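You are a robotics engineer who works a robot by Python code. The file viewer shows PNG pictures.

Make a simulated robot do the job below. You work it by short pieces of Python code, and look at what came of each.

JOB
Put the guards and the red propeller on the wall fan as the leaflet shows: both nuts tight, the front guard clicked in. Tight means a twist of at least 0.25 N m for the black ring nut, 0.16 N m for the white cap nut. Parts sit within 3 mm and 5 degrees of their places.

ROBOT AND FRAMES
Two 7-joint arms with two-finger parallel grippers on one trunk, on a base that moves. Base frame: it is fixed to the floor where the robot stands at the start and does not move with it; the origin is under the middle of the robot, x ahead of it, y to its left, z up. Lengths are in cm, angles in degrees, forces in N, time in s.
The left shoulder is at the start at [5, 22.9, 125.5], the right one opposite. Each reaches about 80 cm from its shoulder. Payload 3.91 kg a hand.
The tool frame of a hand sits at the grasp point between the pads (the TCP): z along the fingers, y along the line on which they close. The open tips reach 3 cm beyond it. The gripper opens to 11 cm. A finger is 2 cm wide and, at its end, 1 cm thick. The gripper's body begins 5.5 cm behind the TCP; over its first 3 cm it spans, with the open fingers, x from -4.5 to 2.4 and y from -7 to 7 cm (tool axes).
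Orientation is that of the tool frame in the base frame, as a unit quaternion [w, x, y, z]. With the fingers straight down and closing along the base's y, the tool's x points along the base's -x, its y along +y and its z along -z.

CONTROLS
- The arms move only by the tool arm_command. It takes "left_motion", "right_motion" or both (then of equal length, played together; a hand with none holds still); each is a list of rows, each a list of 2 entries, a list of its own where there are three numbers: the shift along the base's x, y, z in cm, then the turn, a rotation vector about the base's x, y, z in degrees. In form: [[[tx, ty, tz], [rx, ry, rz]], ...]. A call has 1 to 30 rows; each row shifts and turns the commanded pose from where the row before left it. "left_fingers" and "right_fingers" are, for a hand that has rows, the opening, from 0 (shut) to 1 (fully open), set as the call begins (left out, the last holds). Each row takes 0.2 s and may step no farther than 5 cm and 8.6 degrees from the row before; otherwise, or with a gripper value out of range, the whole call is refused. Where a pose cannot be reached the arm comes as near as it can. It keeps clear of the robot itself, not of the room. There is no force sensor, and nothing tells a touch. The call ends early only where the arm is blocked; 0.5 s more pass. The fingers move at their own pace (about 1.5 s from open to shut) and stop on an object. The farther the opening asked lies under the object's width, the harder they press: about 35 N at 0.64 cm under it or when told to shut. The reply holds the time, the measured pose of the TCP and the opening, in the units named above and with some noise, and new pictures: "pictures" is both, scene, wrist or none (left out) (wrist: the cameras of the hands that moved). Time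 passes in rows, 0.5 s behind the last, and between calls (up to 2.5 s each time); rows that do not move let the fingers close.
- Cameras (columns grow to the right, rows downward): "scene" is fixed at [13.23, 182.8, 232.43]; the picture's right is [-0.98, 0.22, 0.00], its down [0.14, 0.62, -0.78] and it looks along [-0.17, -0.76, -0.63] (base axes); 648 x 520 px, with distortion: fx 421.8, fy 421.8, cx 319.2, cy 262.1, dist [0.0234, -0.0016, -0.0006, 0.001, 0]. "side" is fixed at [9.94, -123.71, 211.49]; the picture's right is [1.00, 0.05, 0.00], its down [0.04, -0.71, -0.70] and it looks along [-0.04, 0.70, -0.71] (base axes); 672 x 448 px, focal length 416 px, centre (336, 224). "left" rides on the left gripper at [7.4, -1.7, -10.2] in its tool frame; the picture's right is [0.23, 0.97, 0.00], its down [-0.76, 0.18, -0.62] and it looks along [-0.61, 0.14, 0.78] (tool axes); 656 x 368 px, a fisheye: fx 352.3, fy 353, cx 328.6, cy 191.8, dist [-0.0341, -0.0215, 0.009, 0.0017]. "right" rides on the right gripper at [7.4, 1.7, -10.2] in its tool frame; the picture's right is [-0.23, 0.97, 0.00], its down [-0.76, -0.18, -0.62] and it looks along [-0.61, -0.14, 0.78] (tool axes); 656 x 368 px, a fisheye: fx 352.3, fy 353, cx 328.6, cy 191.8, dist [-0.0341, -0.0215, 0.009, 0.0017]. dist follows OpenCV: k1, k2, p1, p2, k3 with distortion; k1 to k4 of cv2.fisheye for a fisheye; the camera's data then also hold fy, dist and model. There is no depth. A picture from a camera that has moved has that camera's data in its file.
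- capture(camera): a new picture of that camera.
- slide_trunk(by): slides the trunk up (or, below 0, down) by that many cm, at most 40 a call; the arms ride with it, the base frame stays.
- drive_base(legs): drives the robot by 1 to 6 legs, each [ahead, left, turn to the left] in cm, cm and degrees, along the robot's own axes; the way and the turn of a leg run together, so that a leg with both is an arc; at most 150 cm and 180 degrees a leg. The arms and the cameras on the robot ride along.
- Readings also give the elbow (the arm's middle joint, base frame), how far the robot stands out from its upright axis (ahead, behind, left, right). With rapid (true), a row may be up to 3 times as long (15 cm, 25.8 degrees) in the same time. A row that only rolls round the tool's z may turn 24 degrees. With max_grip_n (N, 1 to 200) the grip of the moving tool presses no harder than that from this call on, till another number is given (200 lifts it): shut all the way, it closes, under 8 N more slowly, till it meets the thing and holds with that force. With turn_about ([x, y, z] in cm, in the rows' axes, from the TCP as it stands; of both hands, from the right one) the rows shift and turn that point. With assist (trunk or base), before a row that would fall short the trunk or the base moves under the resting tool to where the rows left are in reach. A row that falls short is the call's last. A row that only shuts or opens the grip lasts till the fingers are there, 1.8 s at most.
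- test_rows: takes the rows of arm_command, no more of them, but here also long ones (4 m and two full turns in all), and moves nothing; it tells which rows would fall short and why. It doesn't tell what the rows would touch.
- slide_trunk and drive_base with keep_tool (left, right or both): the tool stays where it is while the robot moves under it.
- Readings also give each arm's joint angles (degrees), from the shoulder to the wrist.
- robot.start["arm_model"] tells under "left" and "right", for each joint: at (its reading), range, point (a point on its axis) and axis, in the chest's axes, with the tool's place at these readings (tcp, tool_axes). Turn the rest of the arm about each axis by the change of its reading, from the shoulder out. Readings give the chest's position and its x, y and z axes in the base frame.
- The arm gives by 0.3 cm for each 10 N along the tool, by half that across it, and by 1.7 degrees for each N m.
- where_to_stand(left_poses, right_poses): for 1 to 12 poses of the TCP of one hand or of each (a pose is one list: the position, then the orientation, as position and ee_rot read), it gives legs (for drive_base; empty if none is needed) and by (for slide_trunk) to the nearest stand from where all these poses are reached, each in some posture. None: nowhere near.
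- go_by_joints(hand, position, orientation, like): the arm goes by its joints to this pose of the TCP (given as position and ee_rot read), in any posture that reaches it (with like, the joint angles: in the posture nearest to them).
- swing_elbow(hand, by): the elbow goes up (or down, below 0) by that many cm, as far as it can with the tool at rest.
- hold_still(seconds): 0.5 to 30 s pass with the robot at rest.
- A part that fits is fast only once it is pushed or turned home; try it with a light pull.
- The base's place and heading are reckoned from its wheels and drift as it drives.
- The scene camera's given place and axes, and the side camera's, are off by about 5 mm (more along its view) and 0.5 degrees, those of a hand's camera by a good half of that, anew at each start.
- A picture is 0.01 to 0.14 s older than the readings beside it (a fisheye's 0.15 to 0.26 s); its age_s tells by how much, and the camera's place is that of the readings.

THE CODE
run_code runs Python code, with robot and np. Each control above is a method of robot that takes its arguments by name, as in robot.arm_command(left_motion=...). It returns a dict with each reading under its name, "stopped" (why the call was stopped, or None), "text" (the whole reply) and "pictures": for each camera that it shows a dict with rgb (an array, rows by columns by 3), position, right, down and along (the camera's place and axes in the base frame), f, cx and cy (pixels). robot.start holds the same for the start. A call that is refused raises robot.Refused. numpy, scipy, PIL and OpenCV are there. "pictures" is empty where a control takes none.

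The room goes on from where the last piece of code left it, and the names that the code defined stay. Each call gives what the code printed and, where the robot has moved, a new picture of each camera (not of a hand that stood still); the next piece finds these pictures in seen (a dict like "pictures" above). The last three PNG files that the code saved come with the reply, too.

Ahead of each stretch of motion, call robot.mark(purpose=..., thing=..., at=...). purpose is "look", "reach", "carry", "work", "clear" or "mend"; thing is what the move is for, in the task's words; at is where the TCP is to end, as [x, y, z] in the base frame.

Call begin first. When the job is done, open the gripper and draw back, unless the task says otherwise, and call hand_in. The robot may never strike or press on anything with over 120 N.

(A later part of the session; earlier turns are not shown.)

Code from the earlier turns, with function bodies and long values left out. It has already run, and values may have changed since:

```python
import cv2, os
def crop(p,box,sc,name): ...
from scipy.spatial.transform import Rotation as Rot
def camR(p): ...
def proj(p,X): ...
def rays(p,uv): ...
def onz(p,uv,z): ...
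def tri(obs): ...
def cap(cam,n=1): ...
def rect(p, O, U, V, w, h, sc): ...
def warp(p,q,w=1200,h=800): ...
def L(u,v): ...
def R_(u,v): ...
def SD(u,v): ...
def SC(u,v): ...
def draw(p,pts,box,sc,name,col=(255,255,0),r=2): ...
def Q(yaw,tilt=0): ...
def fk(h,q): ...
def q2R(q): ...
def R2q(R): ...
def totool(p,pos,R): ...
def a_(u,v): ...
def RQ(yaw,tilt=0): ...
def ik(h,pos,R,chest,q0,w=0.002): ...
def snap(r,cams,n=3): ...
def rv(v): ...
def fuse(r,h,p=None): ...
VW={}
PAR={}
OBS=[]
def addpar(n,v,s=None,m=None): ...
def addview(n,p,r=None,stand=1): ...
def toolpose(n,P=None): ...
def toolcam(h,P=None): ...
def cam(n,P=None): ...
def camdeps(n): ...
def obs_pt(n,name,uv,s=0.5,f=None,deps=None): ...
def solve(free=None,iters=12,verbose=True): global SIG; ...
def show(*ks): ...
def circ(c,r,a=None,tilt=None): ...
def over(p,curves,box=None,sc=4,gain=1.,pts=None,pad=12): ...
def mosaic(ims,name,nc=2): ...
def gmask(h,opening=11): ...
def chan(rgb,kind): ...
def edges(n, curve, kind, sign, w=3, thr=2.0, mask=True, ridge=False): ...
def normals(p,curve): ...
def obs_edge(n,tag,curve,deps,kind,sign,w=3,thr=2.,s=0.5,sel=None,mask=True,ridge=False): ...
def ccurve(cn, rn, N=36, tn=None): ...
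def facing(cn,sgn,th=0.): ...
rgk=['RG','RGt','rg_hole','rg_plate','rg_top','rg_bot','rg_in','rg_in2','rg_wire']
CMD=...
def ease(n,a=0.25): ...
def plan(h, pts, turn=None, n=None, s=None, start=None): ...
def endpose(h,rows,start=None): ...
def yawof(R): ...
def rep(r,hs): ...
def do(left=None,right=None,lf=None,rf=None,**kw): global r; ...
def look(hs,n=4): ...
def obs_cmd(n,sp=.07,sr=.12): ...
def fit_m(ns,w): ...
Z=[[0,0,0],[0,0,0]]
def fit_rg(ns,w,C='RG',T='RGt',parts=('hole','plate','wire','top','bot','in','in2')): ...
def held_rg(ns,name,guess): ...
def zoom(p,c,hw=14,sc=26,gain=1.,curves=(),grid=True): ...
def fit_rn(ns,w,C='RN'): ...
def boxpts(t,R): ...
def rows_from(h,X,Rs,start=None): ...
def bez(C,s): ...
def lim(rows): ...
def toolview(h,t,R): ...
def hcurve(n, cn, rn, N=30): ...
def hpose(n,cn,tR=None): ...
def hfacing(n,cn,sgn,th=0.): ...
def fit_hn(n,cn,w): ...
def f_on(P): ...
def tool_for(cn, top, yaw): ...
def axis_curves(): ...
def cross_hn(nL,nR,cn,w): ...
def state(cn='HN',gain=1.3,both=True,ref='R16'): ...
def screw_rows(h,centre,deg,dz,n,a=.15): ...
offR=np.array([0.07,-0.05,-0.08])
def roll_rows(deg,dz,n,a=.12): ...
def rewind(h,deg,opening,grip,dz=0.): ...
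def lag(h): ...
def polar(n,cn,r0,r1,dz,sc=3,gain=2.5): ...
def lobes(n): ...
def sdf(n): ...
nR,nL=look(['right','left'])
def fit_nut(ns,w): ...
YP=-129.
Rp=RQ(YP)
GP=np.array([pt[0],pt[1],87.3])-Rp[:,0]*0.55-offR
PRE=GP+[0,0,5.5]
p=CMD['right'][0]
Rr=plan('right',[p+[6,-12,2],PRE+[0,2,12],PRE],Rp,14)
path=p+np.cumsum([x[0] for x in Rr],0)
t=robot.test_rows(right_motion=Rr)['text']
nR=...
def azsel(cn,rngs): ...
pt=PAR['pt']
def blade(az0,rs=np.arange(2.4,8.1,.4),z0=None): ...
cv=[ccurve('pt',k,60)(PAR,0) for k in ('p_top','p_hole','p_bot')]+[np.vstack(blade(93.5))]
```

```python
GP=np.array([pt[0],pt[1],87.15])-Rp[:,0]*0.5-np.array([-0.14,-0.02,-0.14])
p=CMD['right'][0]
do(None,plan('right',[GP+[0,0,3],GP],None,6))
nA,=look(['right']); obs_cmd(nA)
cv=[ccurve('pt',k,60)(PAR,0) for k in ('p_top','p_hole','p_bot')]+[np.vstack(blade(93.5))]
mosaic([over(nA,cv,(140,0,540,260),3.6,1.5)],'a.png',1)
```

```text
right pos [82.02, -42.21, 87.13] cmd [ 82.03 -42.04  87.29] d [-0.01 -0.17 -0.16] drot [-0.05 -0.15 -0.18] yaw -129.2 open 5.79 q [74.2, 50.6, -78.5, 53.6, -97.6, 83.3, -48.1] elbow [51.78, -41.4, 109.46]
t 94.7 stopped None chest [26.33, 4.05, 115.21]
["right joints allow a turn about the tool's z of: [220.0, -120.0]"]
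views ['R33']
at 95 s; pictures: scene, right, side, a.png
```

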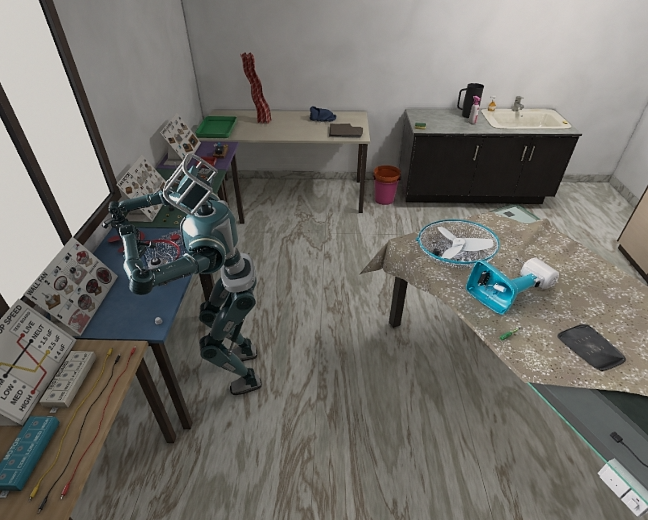

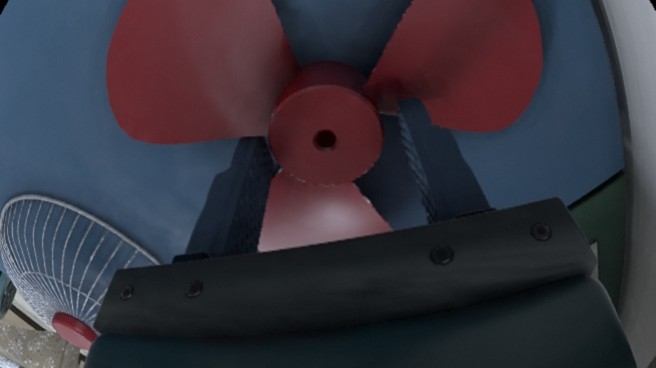

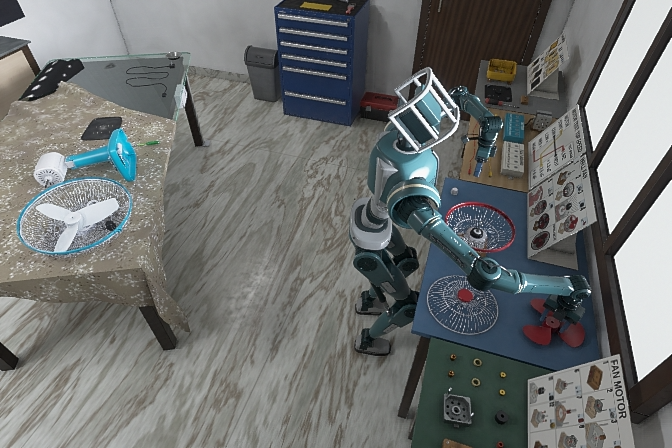

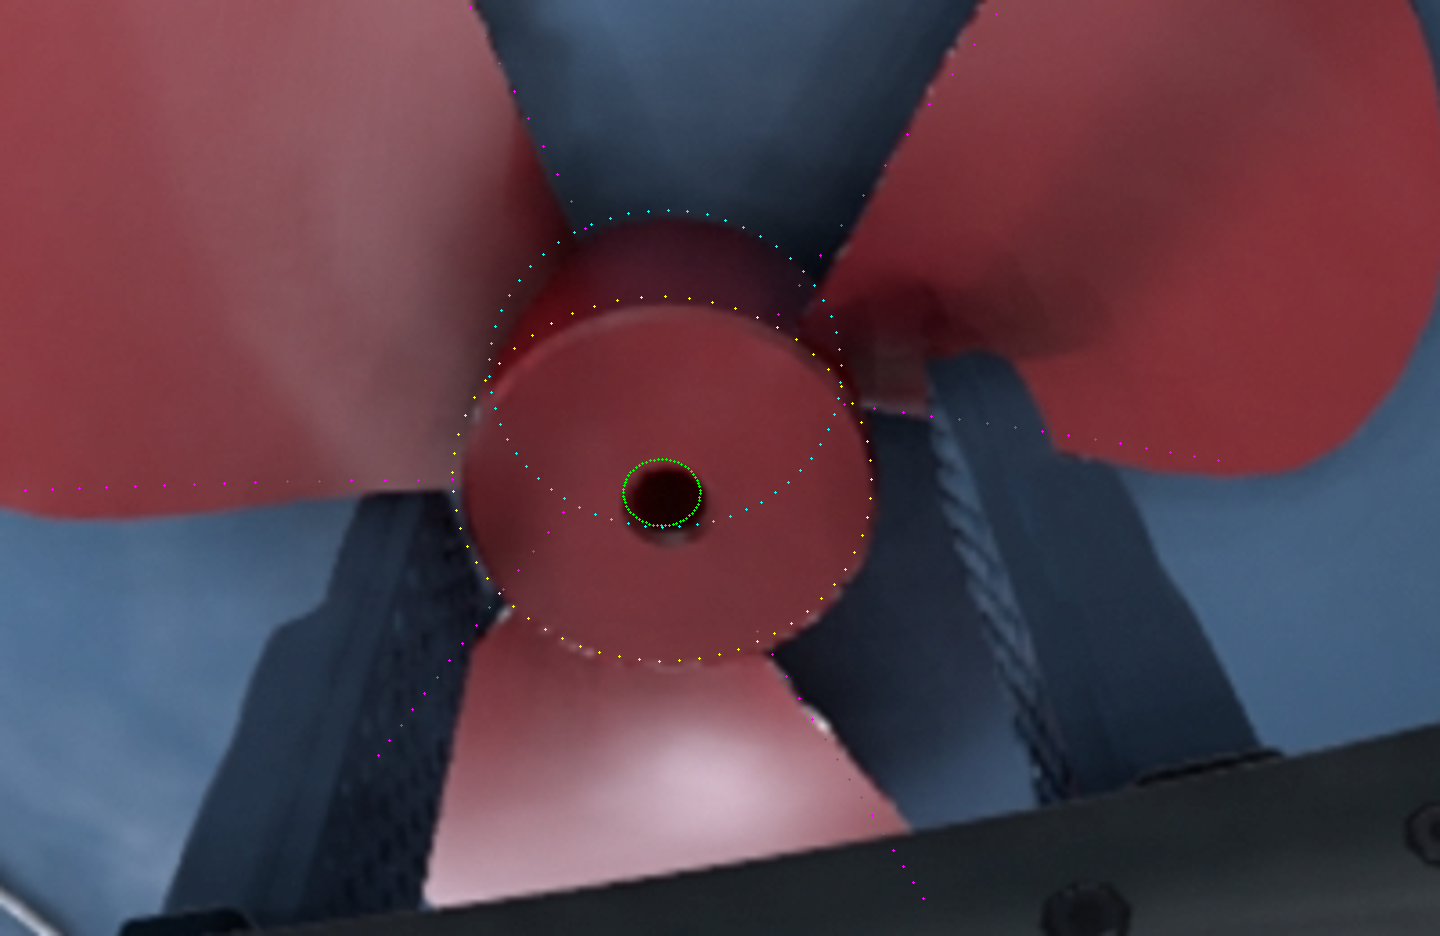

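```python
obs_pt(nA,'pt',[324.7,138.6],.6)
for w in (4,2):
    obs_edge(nA,'p_top',ccurve('pt','p_top',72),['pt','p_top'],'R',-1,w,sel=azsel('pt',[(140,175),(255,305)]),s=.4,thr=4,mask=False)
    obs_edge(nA,'p_bot',ccurve('pt','p_bot',72),['pt','p_bot'],'B',1,w,sel=azsel('pt',[(15,60)]),s=.5,thr=2)
    solve(verbose=False)
show('pt','p_top','p_bot'); t,R=toolpose(nA); print('hub in tool',R.T@(PAR['pt']-t), t-CMD['right'][0])
do(None,[Z],None,0,max_grip_n=22); nB,=look(['right']); obs_cmd(nB)
cv=[ccurve('pt',k,60)(PAR,0) for k in ('p_top','p_hole','p_bot')]+[np.vstack(blade(93.5))]
mosaic([over(nB,cv,(140,0,540,260),3.6,1.5)],'a.png',1)
```

```text
pt [ 82.19 -41.68  85.23] +- [0.04 0.04 0.11]
p_top [2.35 0.  ] +- [0.01 0.  ]
p_bot [ 2.35 -3.16] +- [0.02 0.1 ]
hub in tool [ 0.42 -0.2   1.83] [ 0.04 -0.09 -0.23]
right pos [81.97, -42.05, 87.12] cmd [ 82.03 -42.04  87.29] d [-0.06 -0.01 -0.17] drot [-0.05 -0.15 -0.18] yaw -129.2 open 4.58 q [74.2, 50.6, -78.5, 53.7, -97.6, 83.4, -48.0] elbow [51.78, -41.4, 109.46]
t 95.7 stopped None chest [26.33, 4.06, 115.21]
["right joints allow a turn about the tool's z of: [220.0, -120.0]"]
views ['R34']
at 96 s; pictures: scene, right, side, a.png
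```

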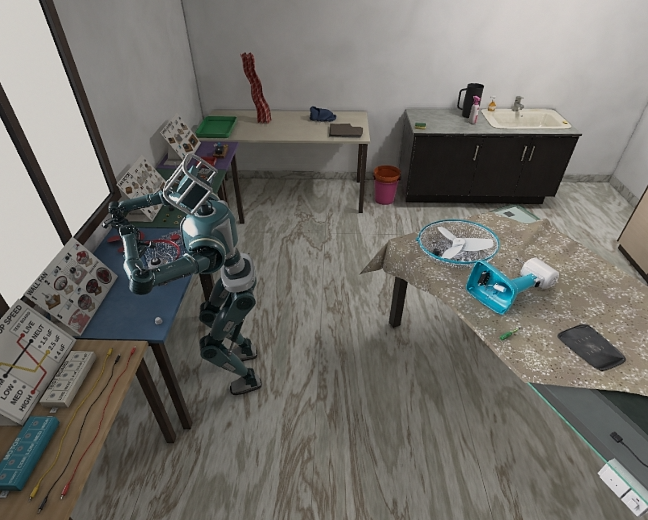

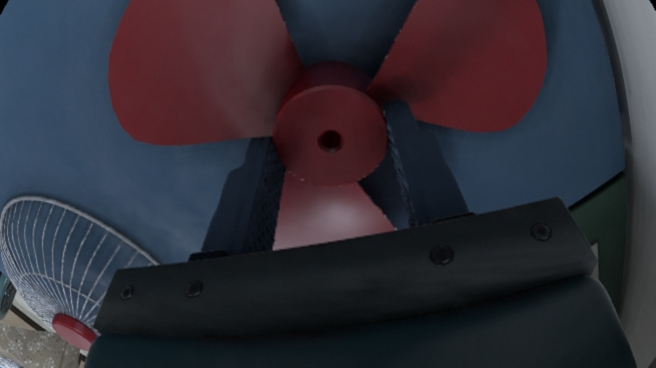

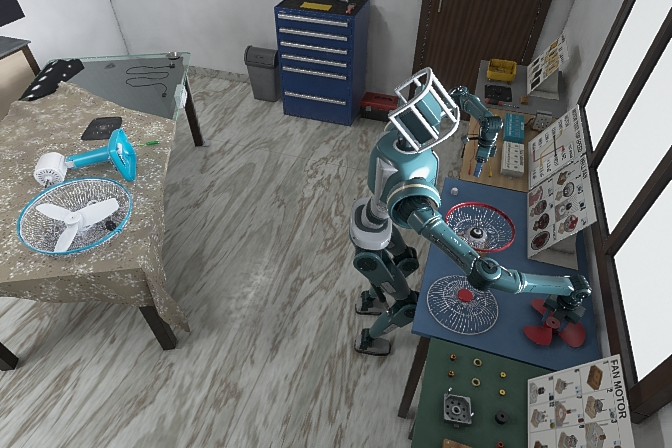

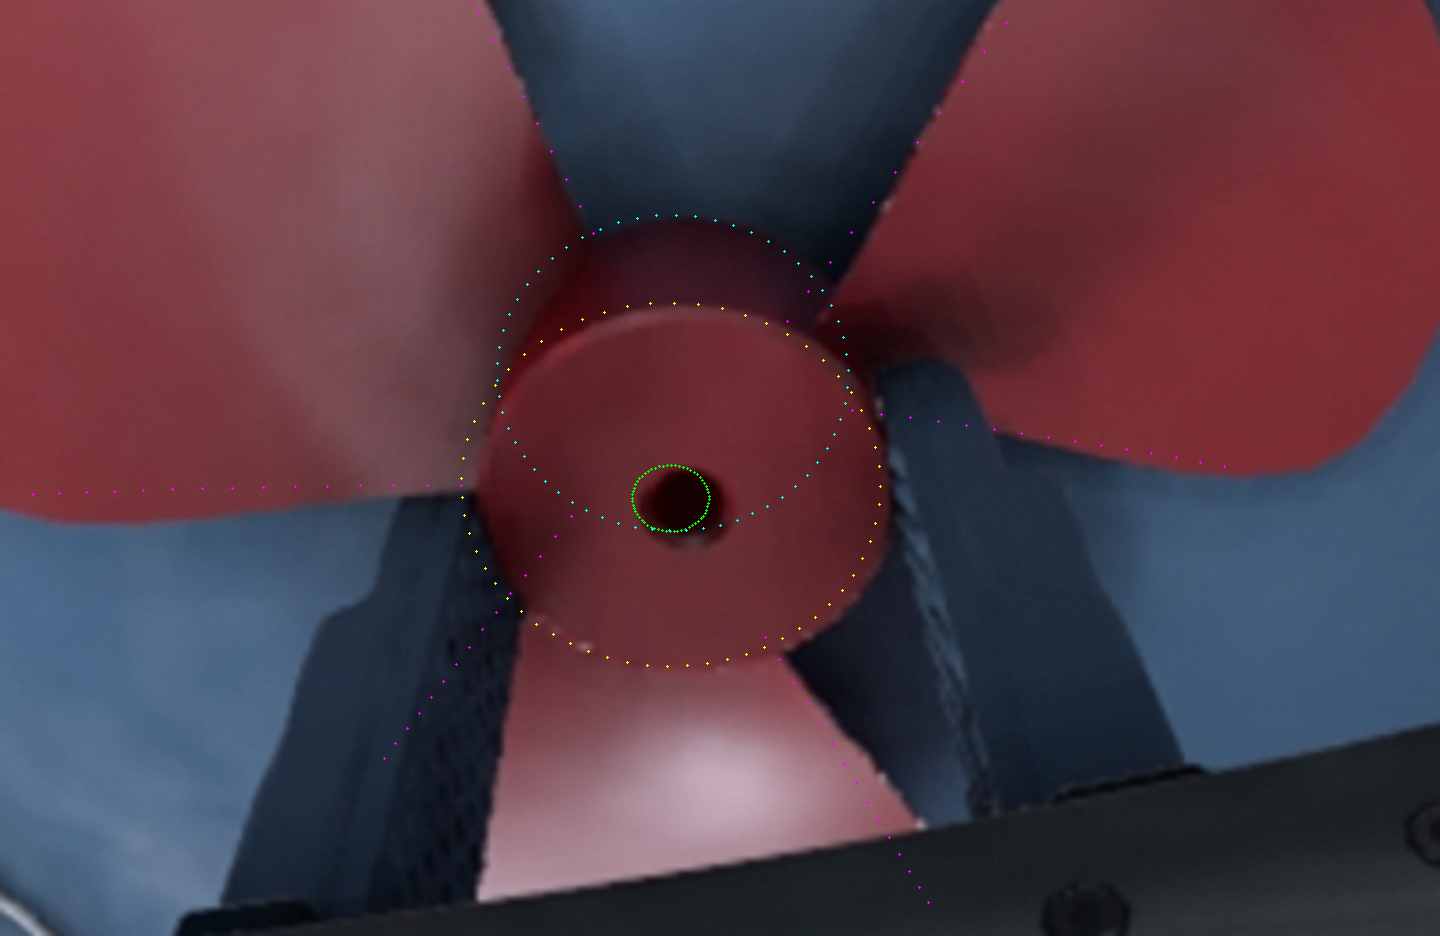

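```python
def tsel(cn,n,rngs):
    def sel(p,X):
        t,R=toolpose(n); Y=(X-t)@R-PAR[cn][:3]; a=np.degrees(np.arctan2(Y[:,1],Y[:,0])); return np.any([((a-lo)%360)<(hi-lo) for lo,hi in rngs],0)
    return sel
def fit_hp(n,cn,w):
    obs_edge(n,'hp_top',hcurve(n,cn,'p_top',72),[cn,'p_top'],'red',-1,w,s=.4,sel=tsel(cn,n,[(105,150),(-130,-85)]),mask=False,thr=4)
    obs_edge(n,'hp_hole',hcurve(n,cn,'p_hole',16),[cn,'p_hole'],'R',1,w,s=.8,mask=False,sel=tsel(cn,n,[(-100,100)]))
    obs_edge(n,'hp_bot',hcurve(n,cn,'p_bot',72),[cn,'p_bot'],'red',-1,w,s=.5,sel=tsel(cn,n,[(-10,35)]),mask=False,thr=1.5)
t,R=toolpose(nA); c0=R.T@(PAR['pt']-t); up=R.T@[0,0,1]
addpar('HP',[c0[0],0,c0[2],np.degrees(up[1]),np.degrees(-up[0])],[.3,.3,.02,.1,.1])
for w in (4,2): fit_hp(nB,'HP',w); solve(['HP'],verbose=(w==2))
show('HP'); print(hpose(nB,'HP'))
tip=PAR['tip']; YQ=-207.5
t1,R1_=tool_for('HP',[tip[0],tip[1],tip[2]+3.4+1.6],YQ); t1=t1-np.array([0.06,-0.05,-0.12]); print(t1)
p=CMD['right'][0]; n=22; s=ease(n,.2)[1:]
X=bez([p,p+[0,0,13],p+[-1,2,24],t1+[5,-9,4],t1+[0,0,3],t1],s)
s2=np.r_[np.zeros(5),ease(15,.25)[1:],1,1]
Rs=[rv([0,0,(YQ-YP)*a])@CMD['right'][1] for a in s2]; corr=np.degrees(Rot.from_matrix(R1_@Rs[-1].T).as_rotvec()); Rs=[rv(corr*a)@R for a,R in zip(s2,Rs)]
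Rr=rows_from('right',X,Rs); print(lim(Rr),corr); print(np.c_[X,X[:,2]-5.25,np.hypot(X[:,0]-60.9,X[:,1]+6.3)])
t=robot.test_rows(right_motion=Rr)['text']; print(t)
```

```text
HP [ 0.36  0.03  1.84  0.16 -0.05] +- [0.01 0.01 0.02 0.1  0.1 ]
(array([ 82.3 , -41.84,  85.33]), array([-0., -0.,  1.]))
[ 60.51  -6.04 105.16]
(np.float64(3.07), np.float64(6.8)) [-0.16  0.03  0.  ]
[[ 82.03 -42.04  87.84  82.59  41.52]
 [ 82.02 -42.02  89.04  83.79  41.5 ]
 [ 81.98 -41.94  90.88  85.63  41.41]
 [ 81.83 -41.68  93.35  88.1   41.11]
 [ 81.43 -41.01  96.33  91.08  40.33]
 [ 80.74 -39.85  99.08  93.83  38.98]
 [ 79.75 -38.2  101.47  96.22  37.05]
 [ 78.52 -36.15 103.39  98.14  34.66]
 [ 77.13 -33.85 104.89  99.64  31.98]
 [ 75.65 -31.41 106.02 100.77  29.12]
 [ 74.12 -28.88 106.86 101.61  26.16]
 [ 72.56 -26.3  107.46 102.21  23.15]
 [ 70.99 -23.69 107.88 102.63  20.11]
 [ 69.41 -21.07 108.13 102.88  17.04]
 [ 67.83 -18.43 108.23 102.98  13.97]
 [ 66.25 -15.79 108.19 102.94  10.9 ]
 [ 64.68 -13.16 108.   102.75   7.83]
 [ 63.12 -10.53 107.63 102.38   4.78]
 [ 61.89  -8.43 107.11 101.86   2.35]
 [ 61.02  -6.94 106.46 101.21   0.65]
 [ 60.58  -6.16 105.69 100.44   0.35]
 [ 60.51  -6.04 105.16  99.91   0.47]]
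every row is in reach
at 96 s; pictures: scene, side
```

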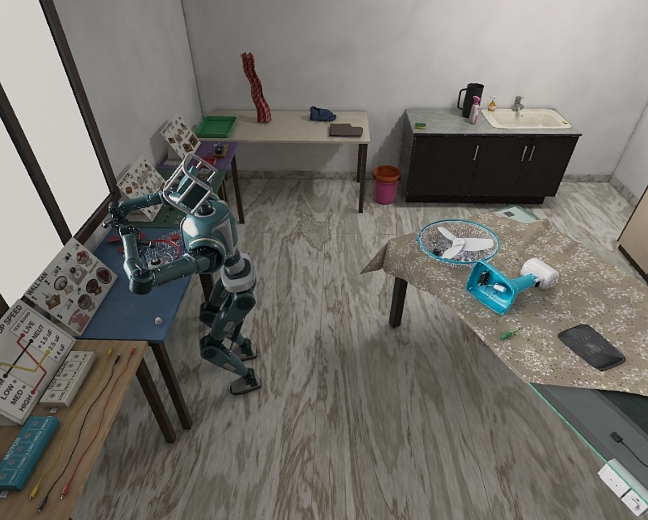

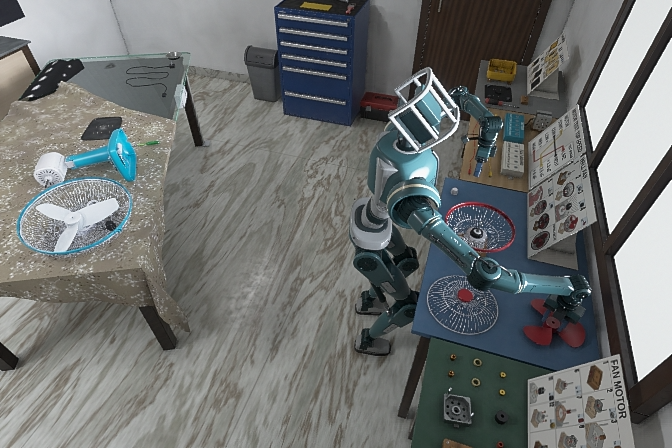

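```python
robot.mark(purpose='carry',thing='red propeller',at=[60.6,-6.1,98.5])
do(None,Rr); nR,nL=look(['right','left']); obs_cmd(nR)
cv=[hcurve(nR,'HP',k,60)(PAR,0) for k in ('p_top','p_hole','p_bot')]+axis_curves()+[ccurve('NUT','rn_bot',60)(PAR,0)]+[ccurve('RGA',k,120,'RGAt')(PAR,0) for k in ('rg_top','rg_wire','rg_plate')]
mosaic([over(nR,cv,(0,0,656,290),2.4,1.1)],'a.png',1)
mosaic([zoom(nR,[333,100],95,4,1.3,cv),zoom(nL,[60,135],60,6.4,1.2,cv)],'b.png',2)
```

```text
right pos [60.42, -5.92, 105.03] cmd [ 60.51  -6.04 105.16] d [-0.09  0.12 -0.13] drot [-0.    0.25 -0.16] yaw 152.3 open 4.58 q [101.3, 36.1, -82.1, 121.7, -74.2, 97.7, 115.1] elbow [57.2, -35.35, 119.56]
t 100.6 stopped None chest [26.36, 4.13, 114.23]
["right joints allow a turn about the tool's z of: [60.0, -290.0]"]
views ['R35', 'L35']
at 101 s; pictures: scene, right, side, a.png, b.png
```

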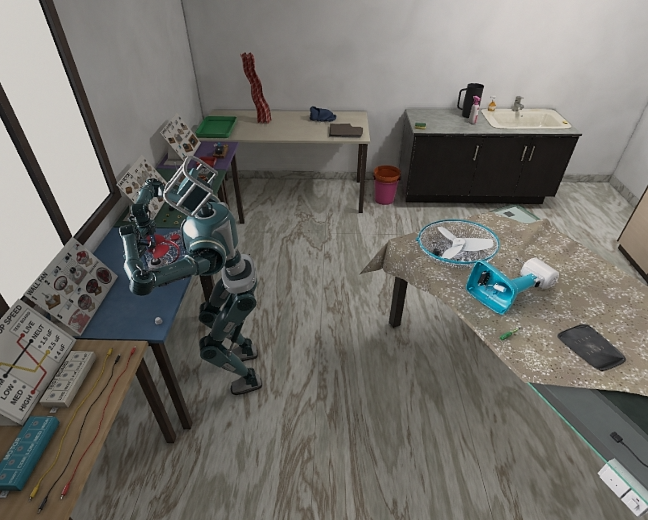

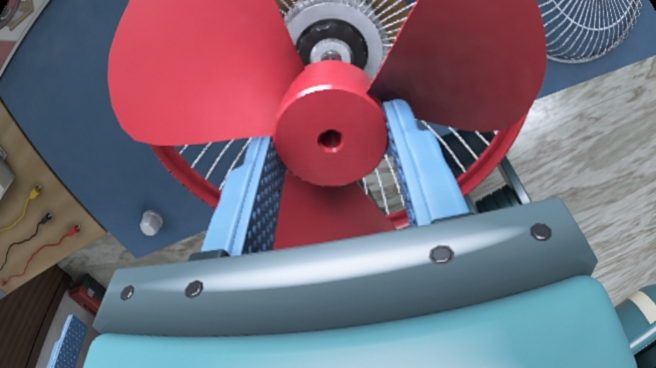

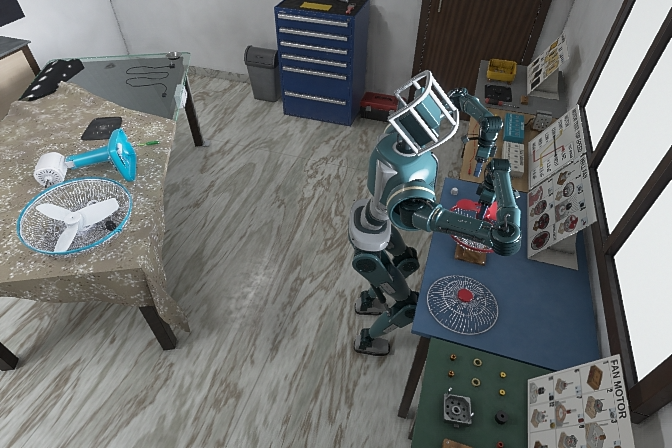

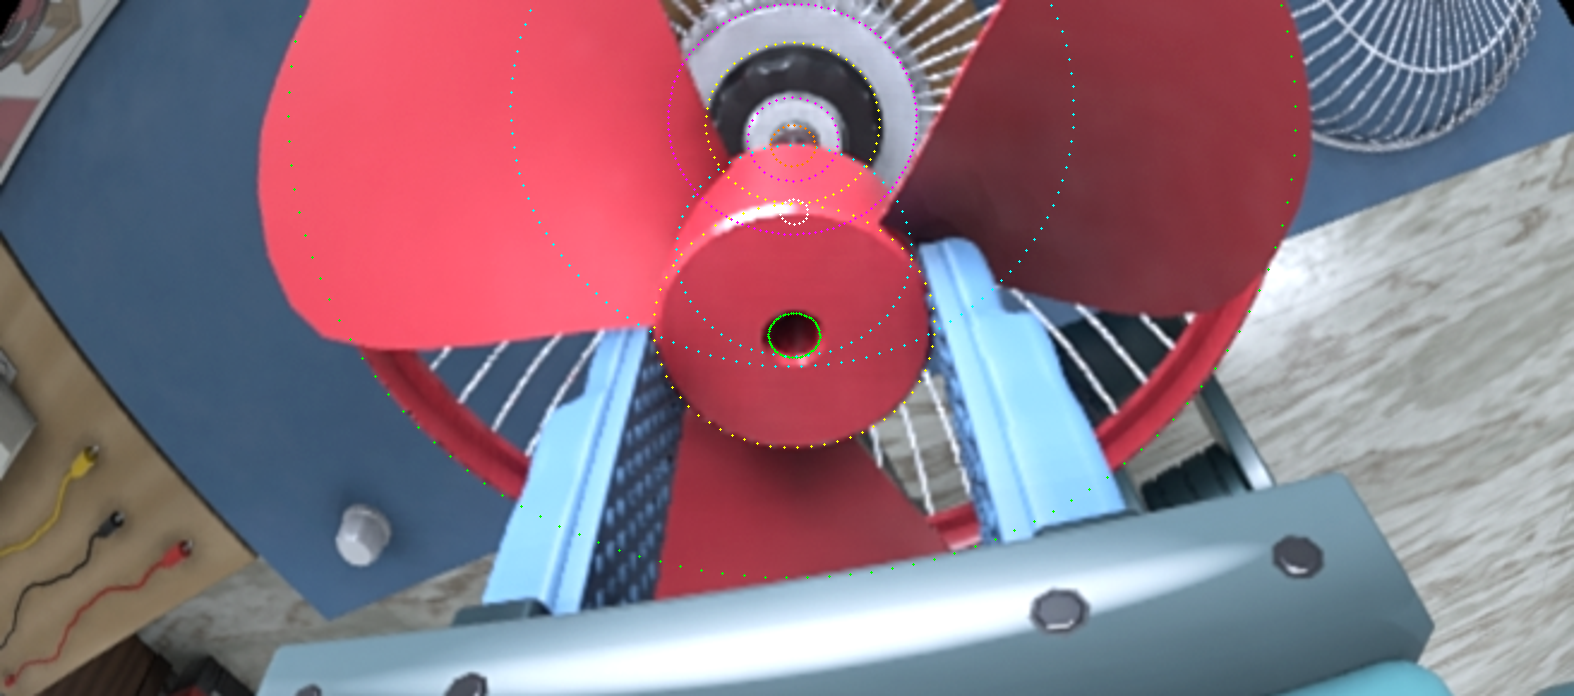

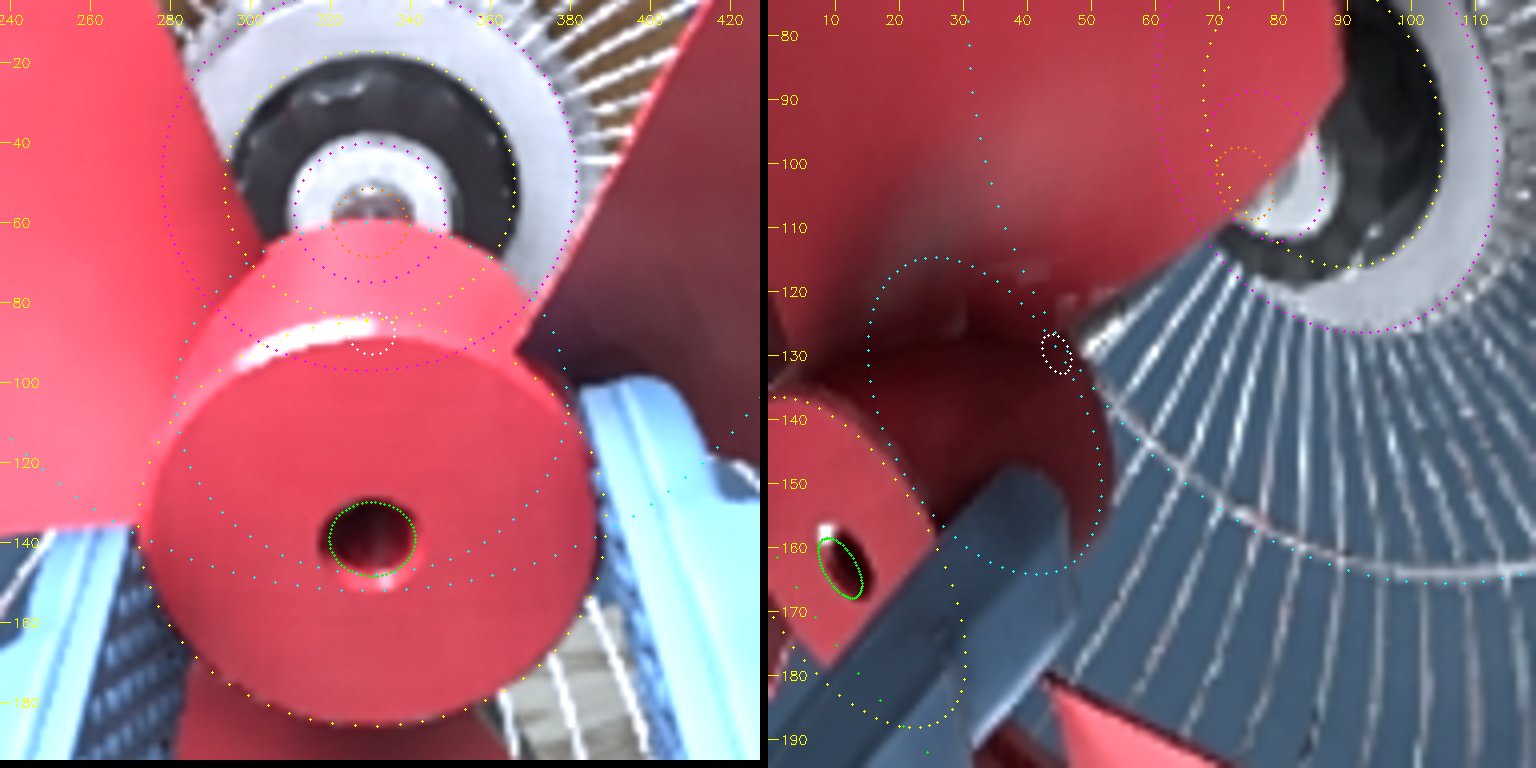

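```python
def notred(n,extra=None):
    m=cv2.dilate((chan(VW[n]['rgb'],'red')>22).astype(np.uint8),np.ones((9,9),np.uint8))
    def sel(p,X):
        uv=proj(p,X).round().astype(int); ok=m[np.clip(uv[:,1],0,367),np.clip(uv[:,0],0,655)]==0
        return ok if extra is None else ok&extra(p,X)
    return sel
def inbox(boxes,extra=None):
    def sel(p,X):
        uv=proj(p,X); ok=np.any([(uv[:,0]>a)&(uv[:,1]>b)&(uv[:,0]<c)&(uv[:,1]<d) for a,b,c,d in boxes],0)
        return ok if extra is None else ok&extra(p,X)
    return sel
def fit_under(n,w):
    d=['RGA','RGAt']
    obs_edge(n,'n_bot',ccurve('NUT','rn_bot',48),['NUT','rn_bot'],'lum',1,w,sel=notred(n,facing('NUT',1,.05)),s=.4,thr=8)
    obs_edge(n,'n_hole',ccurve('NUT','rn_hole',36),['NUT','rn_hole'],'lum',-1,w,sel=notred(n,facing('NUT',1,.1)),s=.5,thr=6)
    obs_edge(n,'rg_plate',ccurve('RGA','rg_plate',36,'RGAt'),d+['rg_plate'],'R',-1,2,sel=notred(n),s=.6)
    obs_edge(n,'rg_wire',ccurve('RGA','rg_wire',72,'RGAt'),d+['rg_wire'],'R',1,w,sel=notred(n),ridge=True)
obs_cmd(nL)
hp=lambda P,n=nR:toolpose(n,P)[0]+toolpose(n,P)[1]@P['HP'][:3]
obs_pt(nR,'hp_c',[330.5,140.2],.5,f=hp,deps=['HP']); obs_pt(nL,'hp_c',[11.8,162.8],.6,f=hp,deps=['HP','v_'+nR])
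obs_pt(nR,'cnp',a_(329,619),1.)
for w in (3,2):
    fit_under(nR,w); fit_under(nL,w)
    obs_edge(nR,'rg_top',ccurve('RGA','rg_top',144,'RGAt'),['RGA','RGAt','rg_top'],'red',-1,w,sel=inbox([(150,150,205,210),(470,120,530,190)]))
    obs_edge(nL,'rg_bot',ccurve('RGA','rg_bot',72,'RGAt'),['RGA','RGAt','rg_bot'],'red',-1,w,sel=inbox([(130,0,220,170)]))
    obs_edge(nR,'hp_top',hcurve(nR,'HP','p_top',72),['HP','p_top'],'red',-1,w,s=.4,sel=tsel('HP',nR,[(105,150),(-130,-85)]),mask=False,thr=4)
    obs_edge(nR,'hp_bot',hcurve(nR,'HP','p_bot',72),['HP','p_bot'],'red',-1,w,s=.4,sel=tsel('HP',nR,[(-10,35)]),mask=False,thr=4)
    obs_edge(nL,'hp_bot',hcurve(nR,'HP','p_bot',72),['HP','p_bot','v_'+nR],'red',-1,w,s=.5,sel=inbox([(47,133,60,158)],hfacing(nR,'HP',1,.1)),mask=False,thr=3)
    solve(verbose=(w==2))
show('HP','p_top','p_bot','tip','NUT','RGA','v_'+nR,'v_'+nL); top,ax=hpose(nR,'HP'); print(top,np.degrees(ax[:2]),'bottom',top+PAR['p_bot'][1]*ax, toolpose(nR)[0]-CMD['right'][0])
cv=[hcurve(nR,'HP',k,60)(PAR,0) for k in ('p_top','p_hole','p_bot')]+[ccurve('NUT','rn_bot',60)(PAR,0),ccurve('NUT','rn_hole',60)(PAR,0)]
mosaic([zoom(nR,[333,100],95,4,1.3,cv),zoom(nL,[60,135],60,6.4,1.5,cv)],'b.png',2)
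```

```text
big ('R1', 'gd') 1.13
  big ('L8', 'tip') 1.24
  big ('R16', 'tip') 1.5
  big ('R21', 'h_hole') 1.03
  big ('R34', 'hp_top') 0.92
HP [ 0.32  0.01  1.83  0.16 -0.01] +- [0.02 0.01 0.02 0.1  0.1 ]
p_top [ 2.34 -0.  ] +- [0.01 0.  ]
p_bot [ 2.32 -3.32] +- [0.02 0.05]
tip [60.87 -6.29 98.32] +- [0.02 0.01 0.04]
NUT [60.86 -6.3  92.73] +- [0.02 0.02 0.05]
RGA [60.92 -6.33 91.22] +- [0.02 0.02 0.05]
v_R35 [ 0.08 -0.01  0.04 -0.06 -0.    0.05] +- [0.03 0.03 0.03 0.06 0.06 0.06]
v_L35 [ 0.03 -0.05  0.04  0.02 -0.03  0.04] +- [0.03 0.03 0.04 0.05 0.06 0.06]
[ 60.8   -6.13 103.31] [0.2  0.06] bottom [60.79 -6.13 99.99] [ 0.02  0.08 -0.02]
at 101 s; pictures: b.png
```

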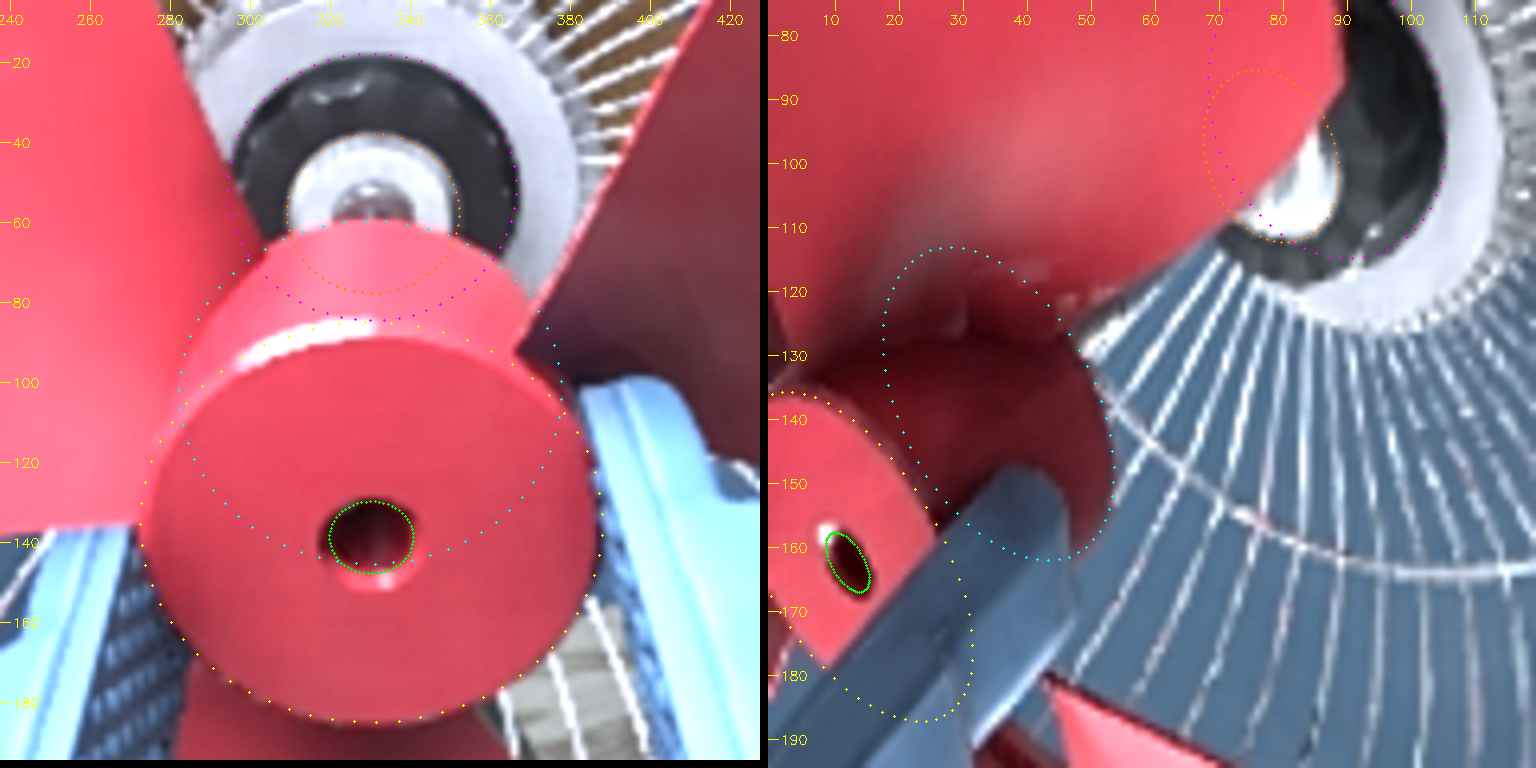

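```python
def pstate(show_img=True):
    nR,nL=look(['right','left'])
    hp=lambda P,n=nR:toolpose(n,P)[0]+toolpose(n,P)[1]@P['HP'][:3]
    for w in (5,3,2):
        fit_under(nR,w); fit_under(nL,w)
        def rimsel(p,X):
            uv=proj(p,X); return ((uv[:,0]<215)&(uv[:,1]>152))|((uv[:,0]>470)&(uv[:,1]>138))
        obs_edge(nR,'rg_top',ccurve('RGA','rg_top',144,'RGAt'),['RGA','RGAt','rg_top'],'red',-1,w,sel=rimsel)
        obs_edge(nL,'rg_bot',ccurve('RGA','rg_bot',72,'RGAt'),['RGA','RGAt','rg_bot'],'red',-1,w,sel=inbox([(130,0,220,170)]))
        solve(['v_'+nR,'v_'+nL],verbose=(w==2))
    top,ax=hpose(nR,'HP'); t,R=toolpose(nR); bot=top-3.4*ax
    print('bottom',bot,'minus tip',bot-PAR['tip'],'tilt',np.degrees(ax[:2]),'sig',SIG['v_'+nR][:3])
    print('tool-cmd',t-CMD['right'][0],np.degrees(Rot.from_matrix(R@CMD['right'][1].T).as_rotvec()))
    cv=[hcurve(nR,'HP',k,60)(PAR,0) for k in ('p_top','p_hole','p_bot')]+[ccurve('NUT','rn_bot',60)(PAR,0),ccurve('NUT','rn_hole',60)(PAR,0)]+axis_curves()[2:]
    mosaic([zoom(nR,[333,110],95,4,1.2,cv),zoom(nL,[60,120],60,6.4,1.5,cv)],'b.png',2)
    return nR,nL,bot
bot=top-3.4*ax; d=PAR['tip']+[0,0,.3]-bot; print(d); p=CMD['right'][0]
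do(None,plan('right',[p+d*[1,1,.3],p+d],None,4)); nR,nL,bot=pstate()
```

```text
[ 0.08 -0.16 -1.29]
right pos [60.44, -6.18, 103.8] cmd [ 60.58  -6.2  103.87] d [-0.14  0.02 -0.07] drot [-0.    0.25 -0.16] yaw 152.3 open 4.58 q [99.8, 36.7, -83.1, 122.6, -76.1, 96.6, 115.0] elbow [57.25, -35.36, 119.02]
t 101.7 stopped None chest [26.36, 4.13, 114.23]
["right joints allow a turn about the tool's z of: [60.0, -290.0]"]
views ['R36', 'L36']
bottom [60.82 -6.33 98.58] minus tip [-0.05 -0.04  0.26] tilt [0.18 0.06] sig [0.02 0.02 0.01]
tool-cmd [-0.03  0.04 -0.06] [-0.05  0.21 -0.17]
at 102 s; pictures: scene, right, side, b.png
```

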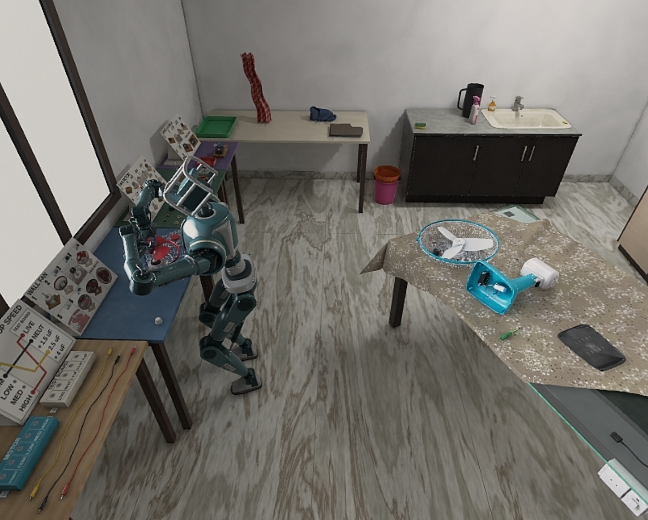

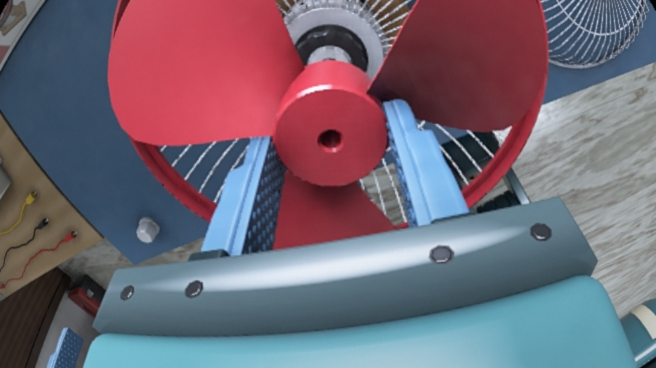

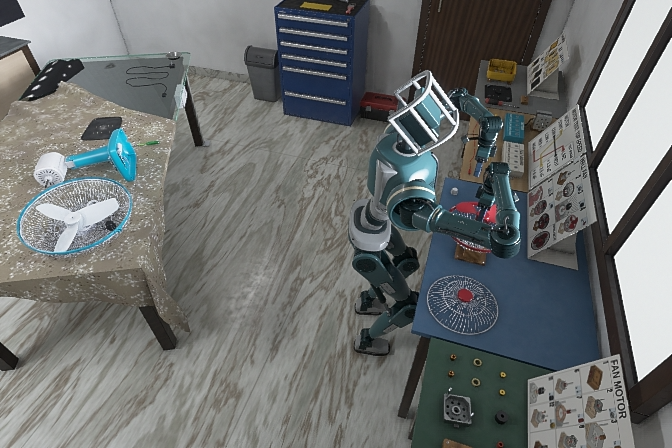

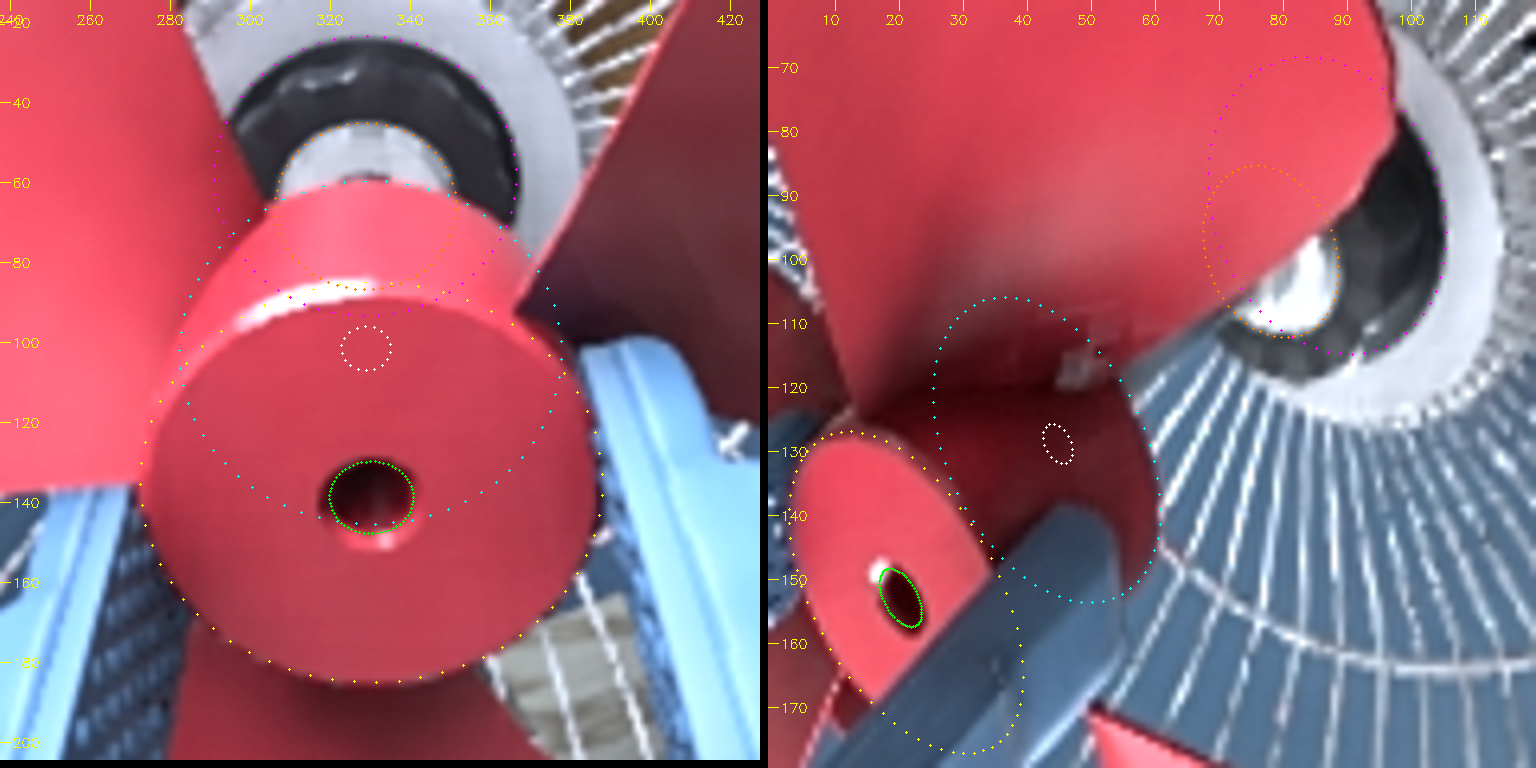

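```python
d=np.array([0.045,0.035,-0.95]); p=CMD['right'][0]
do(None,plan('right',[p+d*[1,1,.1],p+d],None,4)); nR,nL,bot=pstate()
```

```text
right pos [60.51, -5.97, 102.64] cmd [ 60.63  -6.16 102.92] d [-0.12  0.19 -0.28] drot [-0.2   0.41 -0.05] yaw 152.5 open 4.58 q [98.7, 36.6, -84.0, 122.5, -77.5, 96.0, 114.8] elbow [57.36, -35.62, 118.33]
t 102.8 stopped None chest [26.33, 4.11, 114.24]
["right joints allow a turn about the tool's z of: [60.0, -280.0]"]
views ['R37', 'L37']
bottom [60.9  -6.27 97.65] minus tip [ 0.03  0.02 -0.67] tilt [0.36 0.26] sig [0.02 0.02 0.01]
tool-cmd [ 0.03  0.08 -0.04] [-0.24  0.39 -0.11]
at 103 s; pictures: scene, right, side, b.png
```

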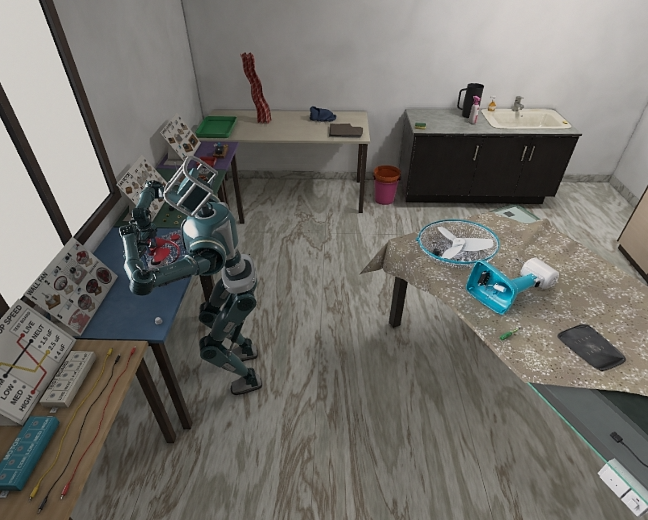

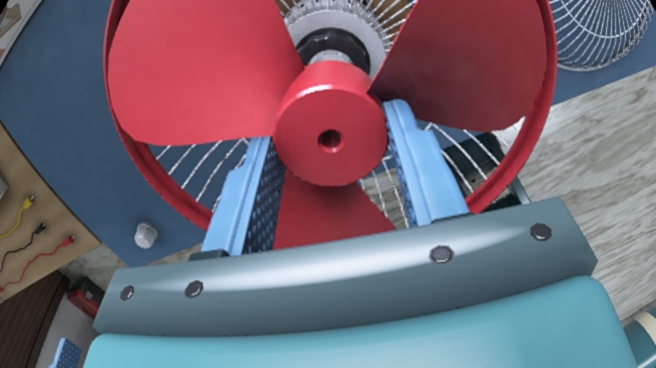

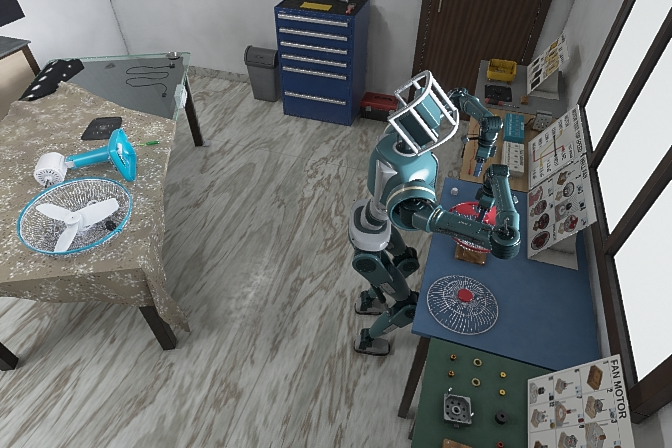

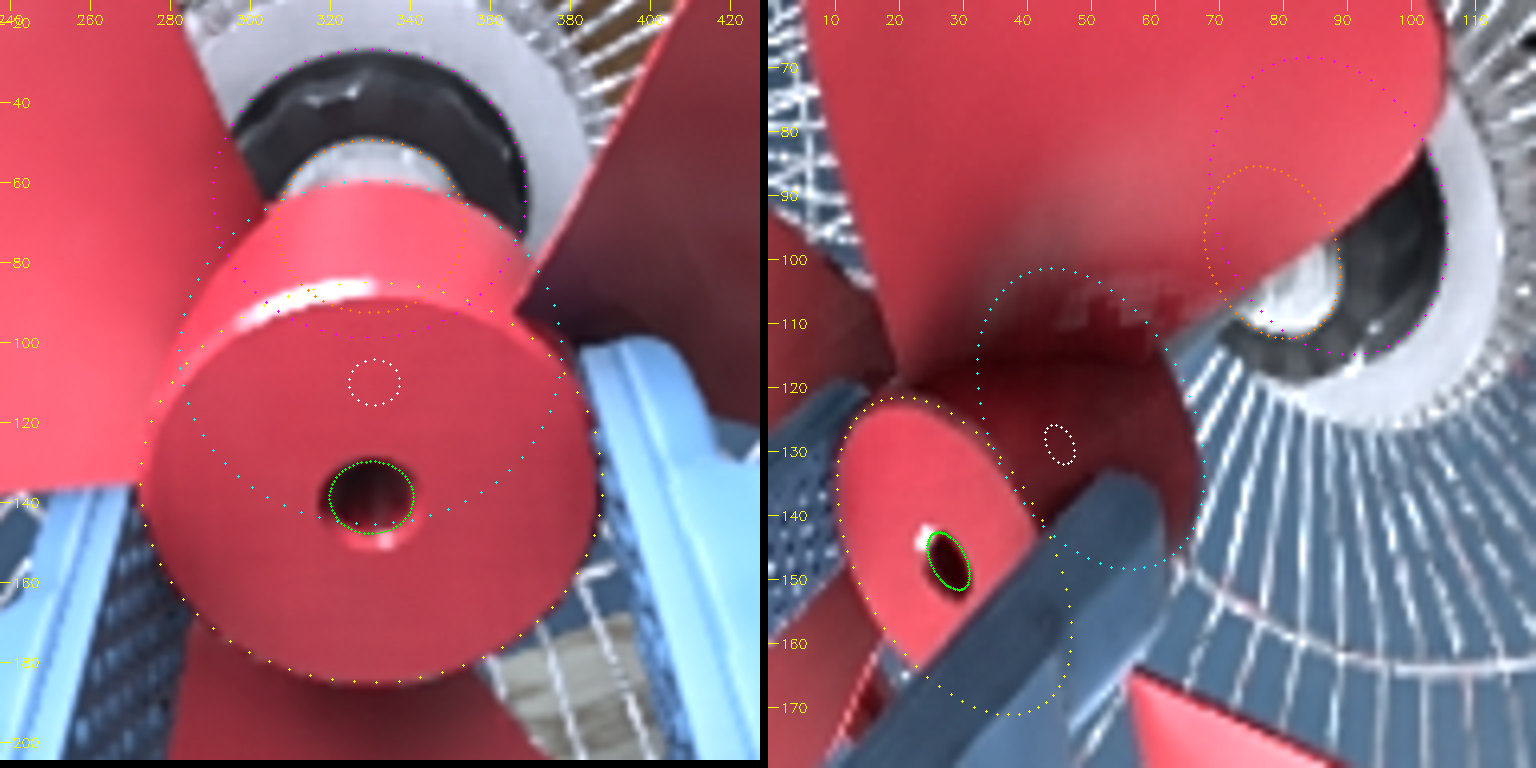

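```python
d=np.array([-0.03,-0.03,-4.4]); p=CMD['right'][0]
do(None,plan('right',[p+d*[1,1,.1],p+d],None,10)); nR,nL,bot=pstate()
```

```text
right pos [60.53, -6.03, 98.72] cmd [60.6  -6.19 98.52] d [-0.07  0.16  0.2 ] drot [-0.06  0.02 -0.16] yaw 152.3 open 4.58 q [94.5, 37.3, -88.3, 124.6, -84.4, 91.9, 115.2] elbow [57.43, -35.88, 116.76]
t 105.0 stopped None chest [26.39, 4.07, 114.55]
["right joints allow a turn about the tool's z of: [60.0, -280.0]"]
views ['R38', 'L38']
bottom [60.9  -6.33 93.53] minus tip [ 0.03 -0.04 -4.79] tilt [0.02 0.09] sig [0.01 0.01 0.01]
tool-cmd [0.03 0.03 0.24] [-0.07  0.05 -0.13]
at 105 s; pictures: scene, right, side, b.png
```

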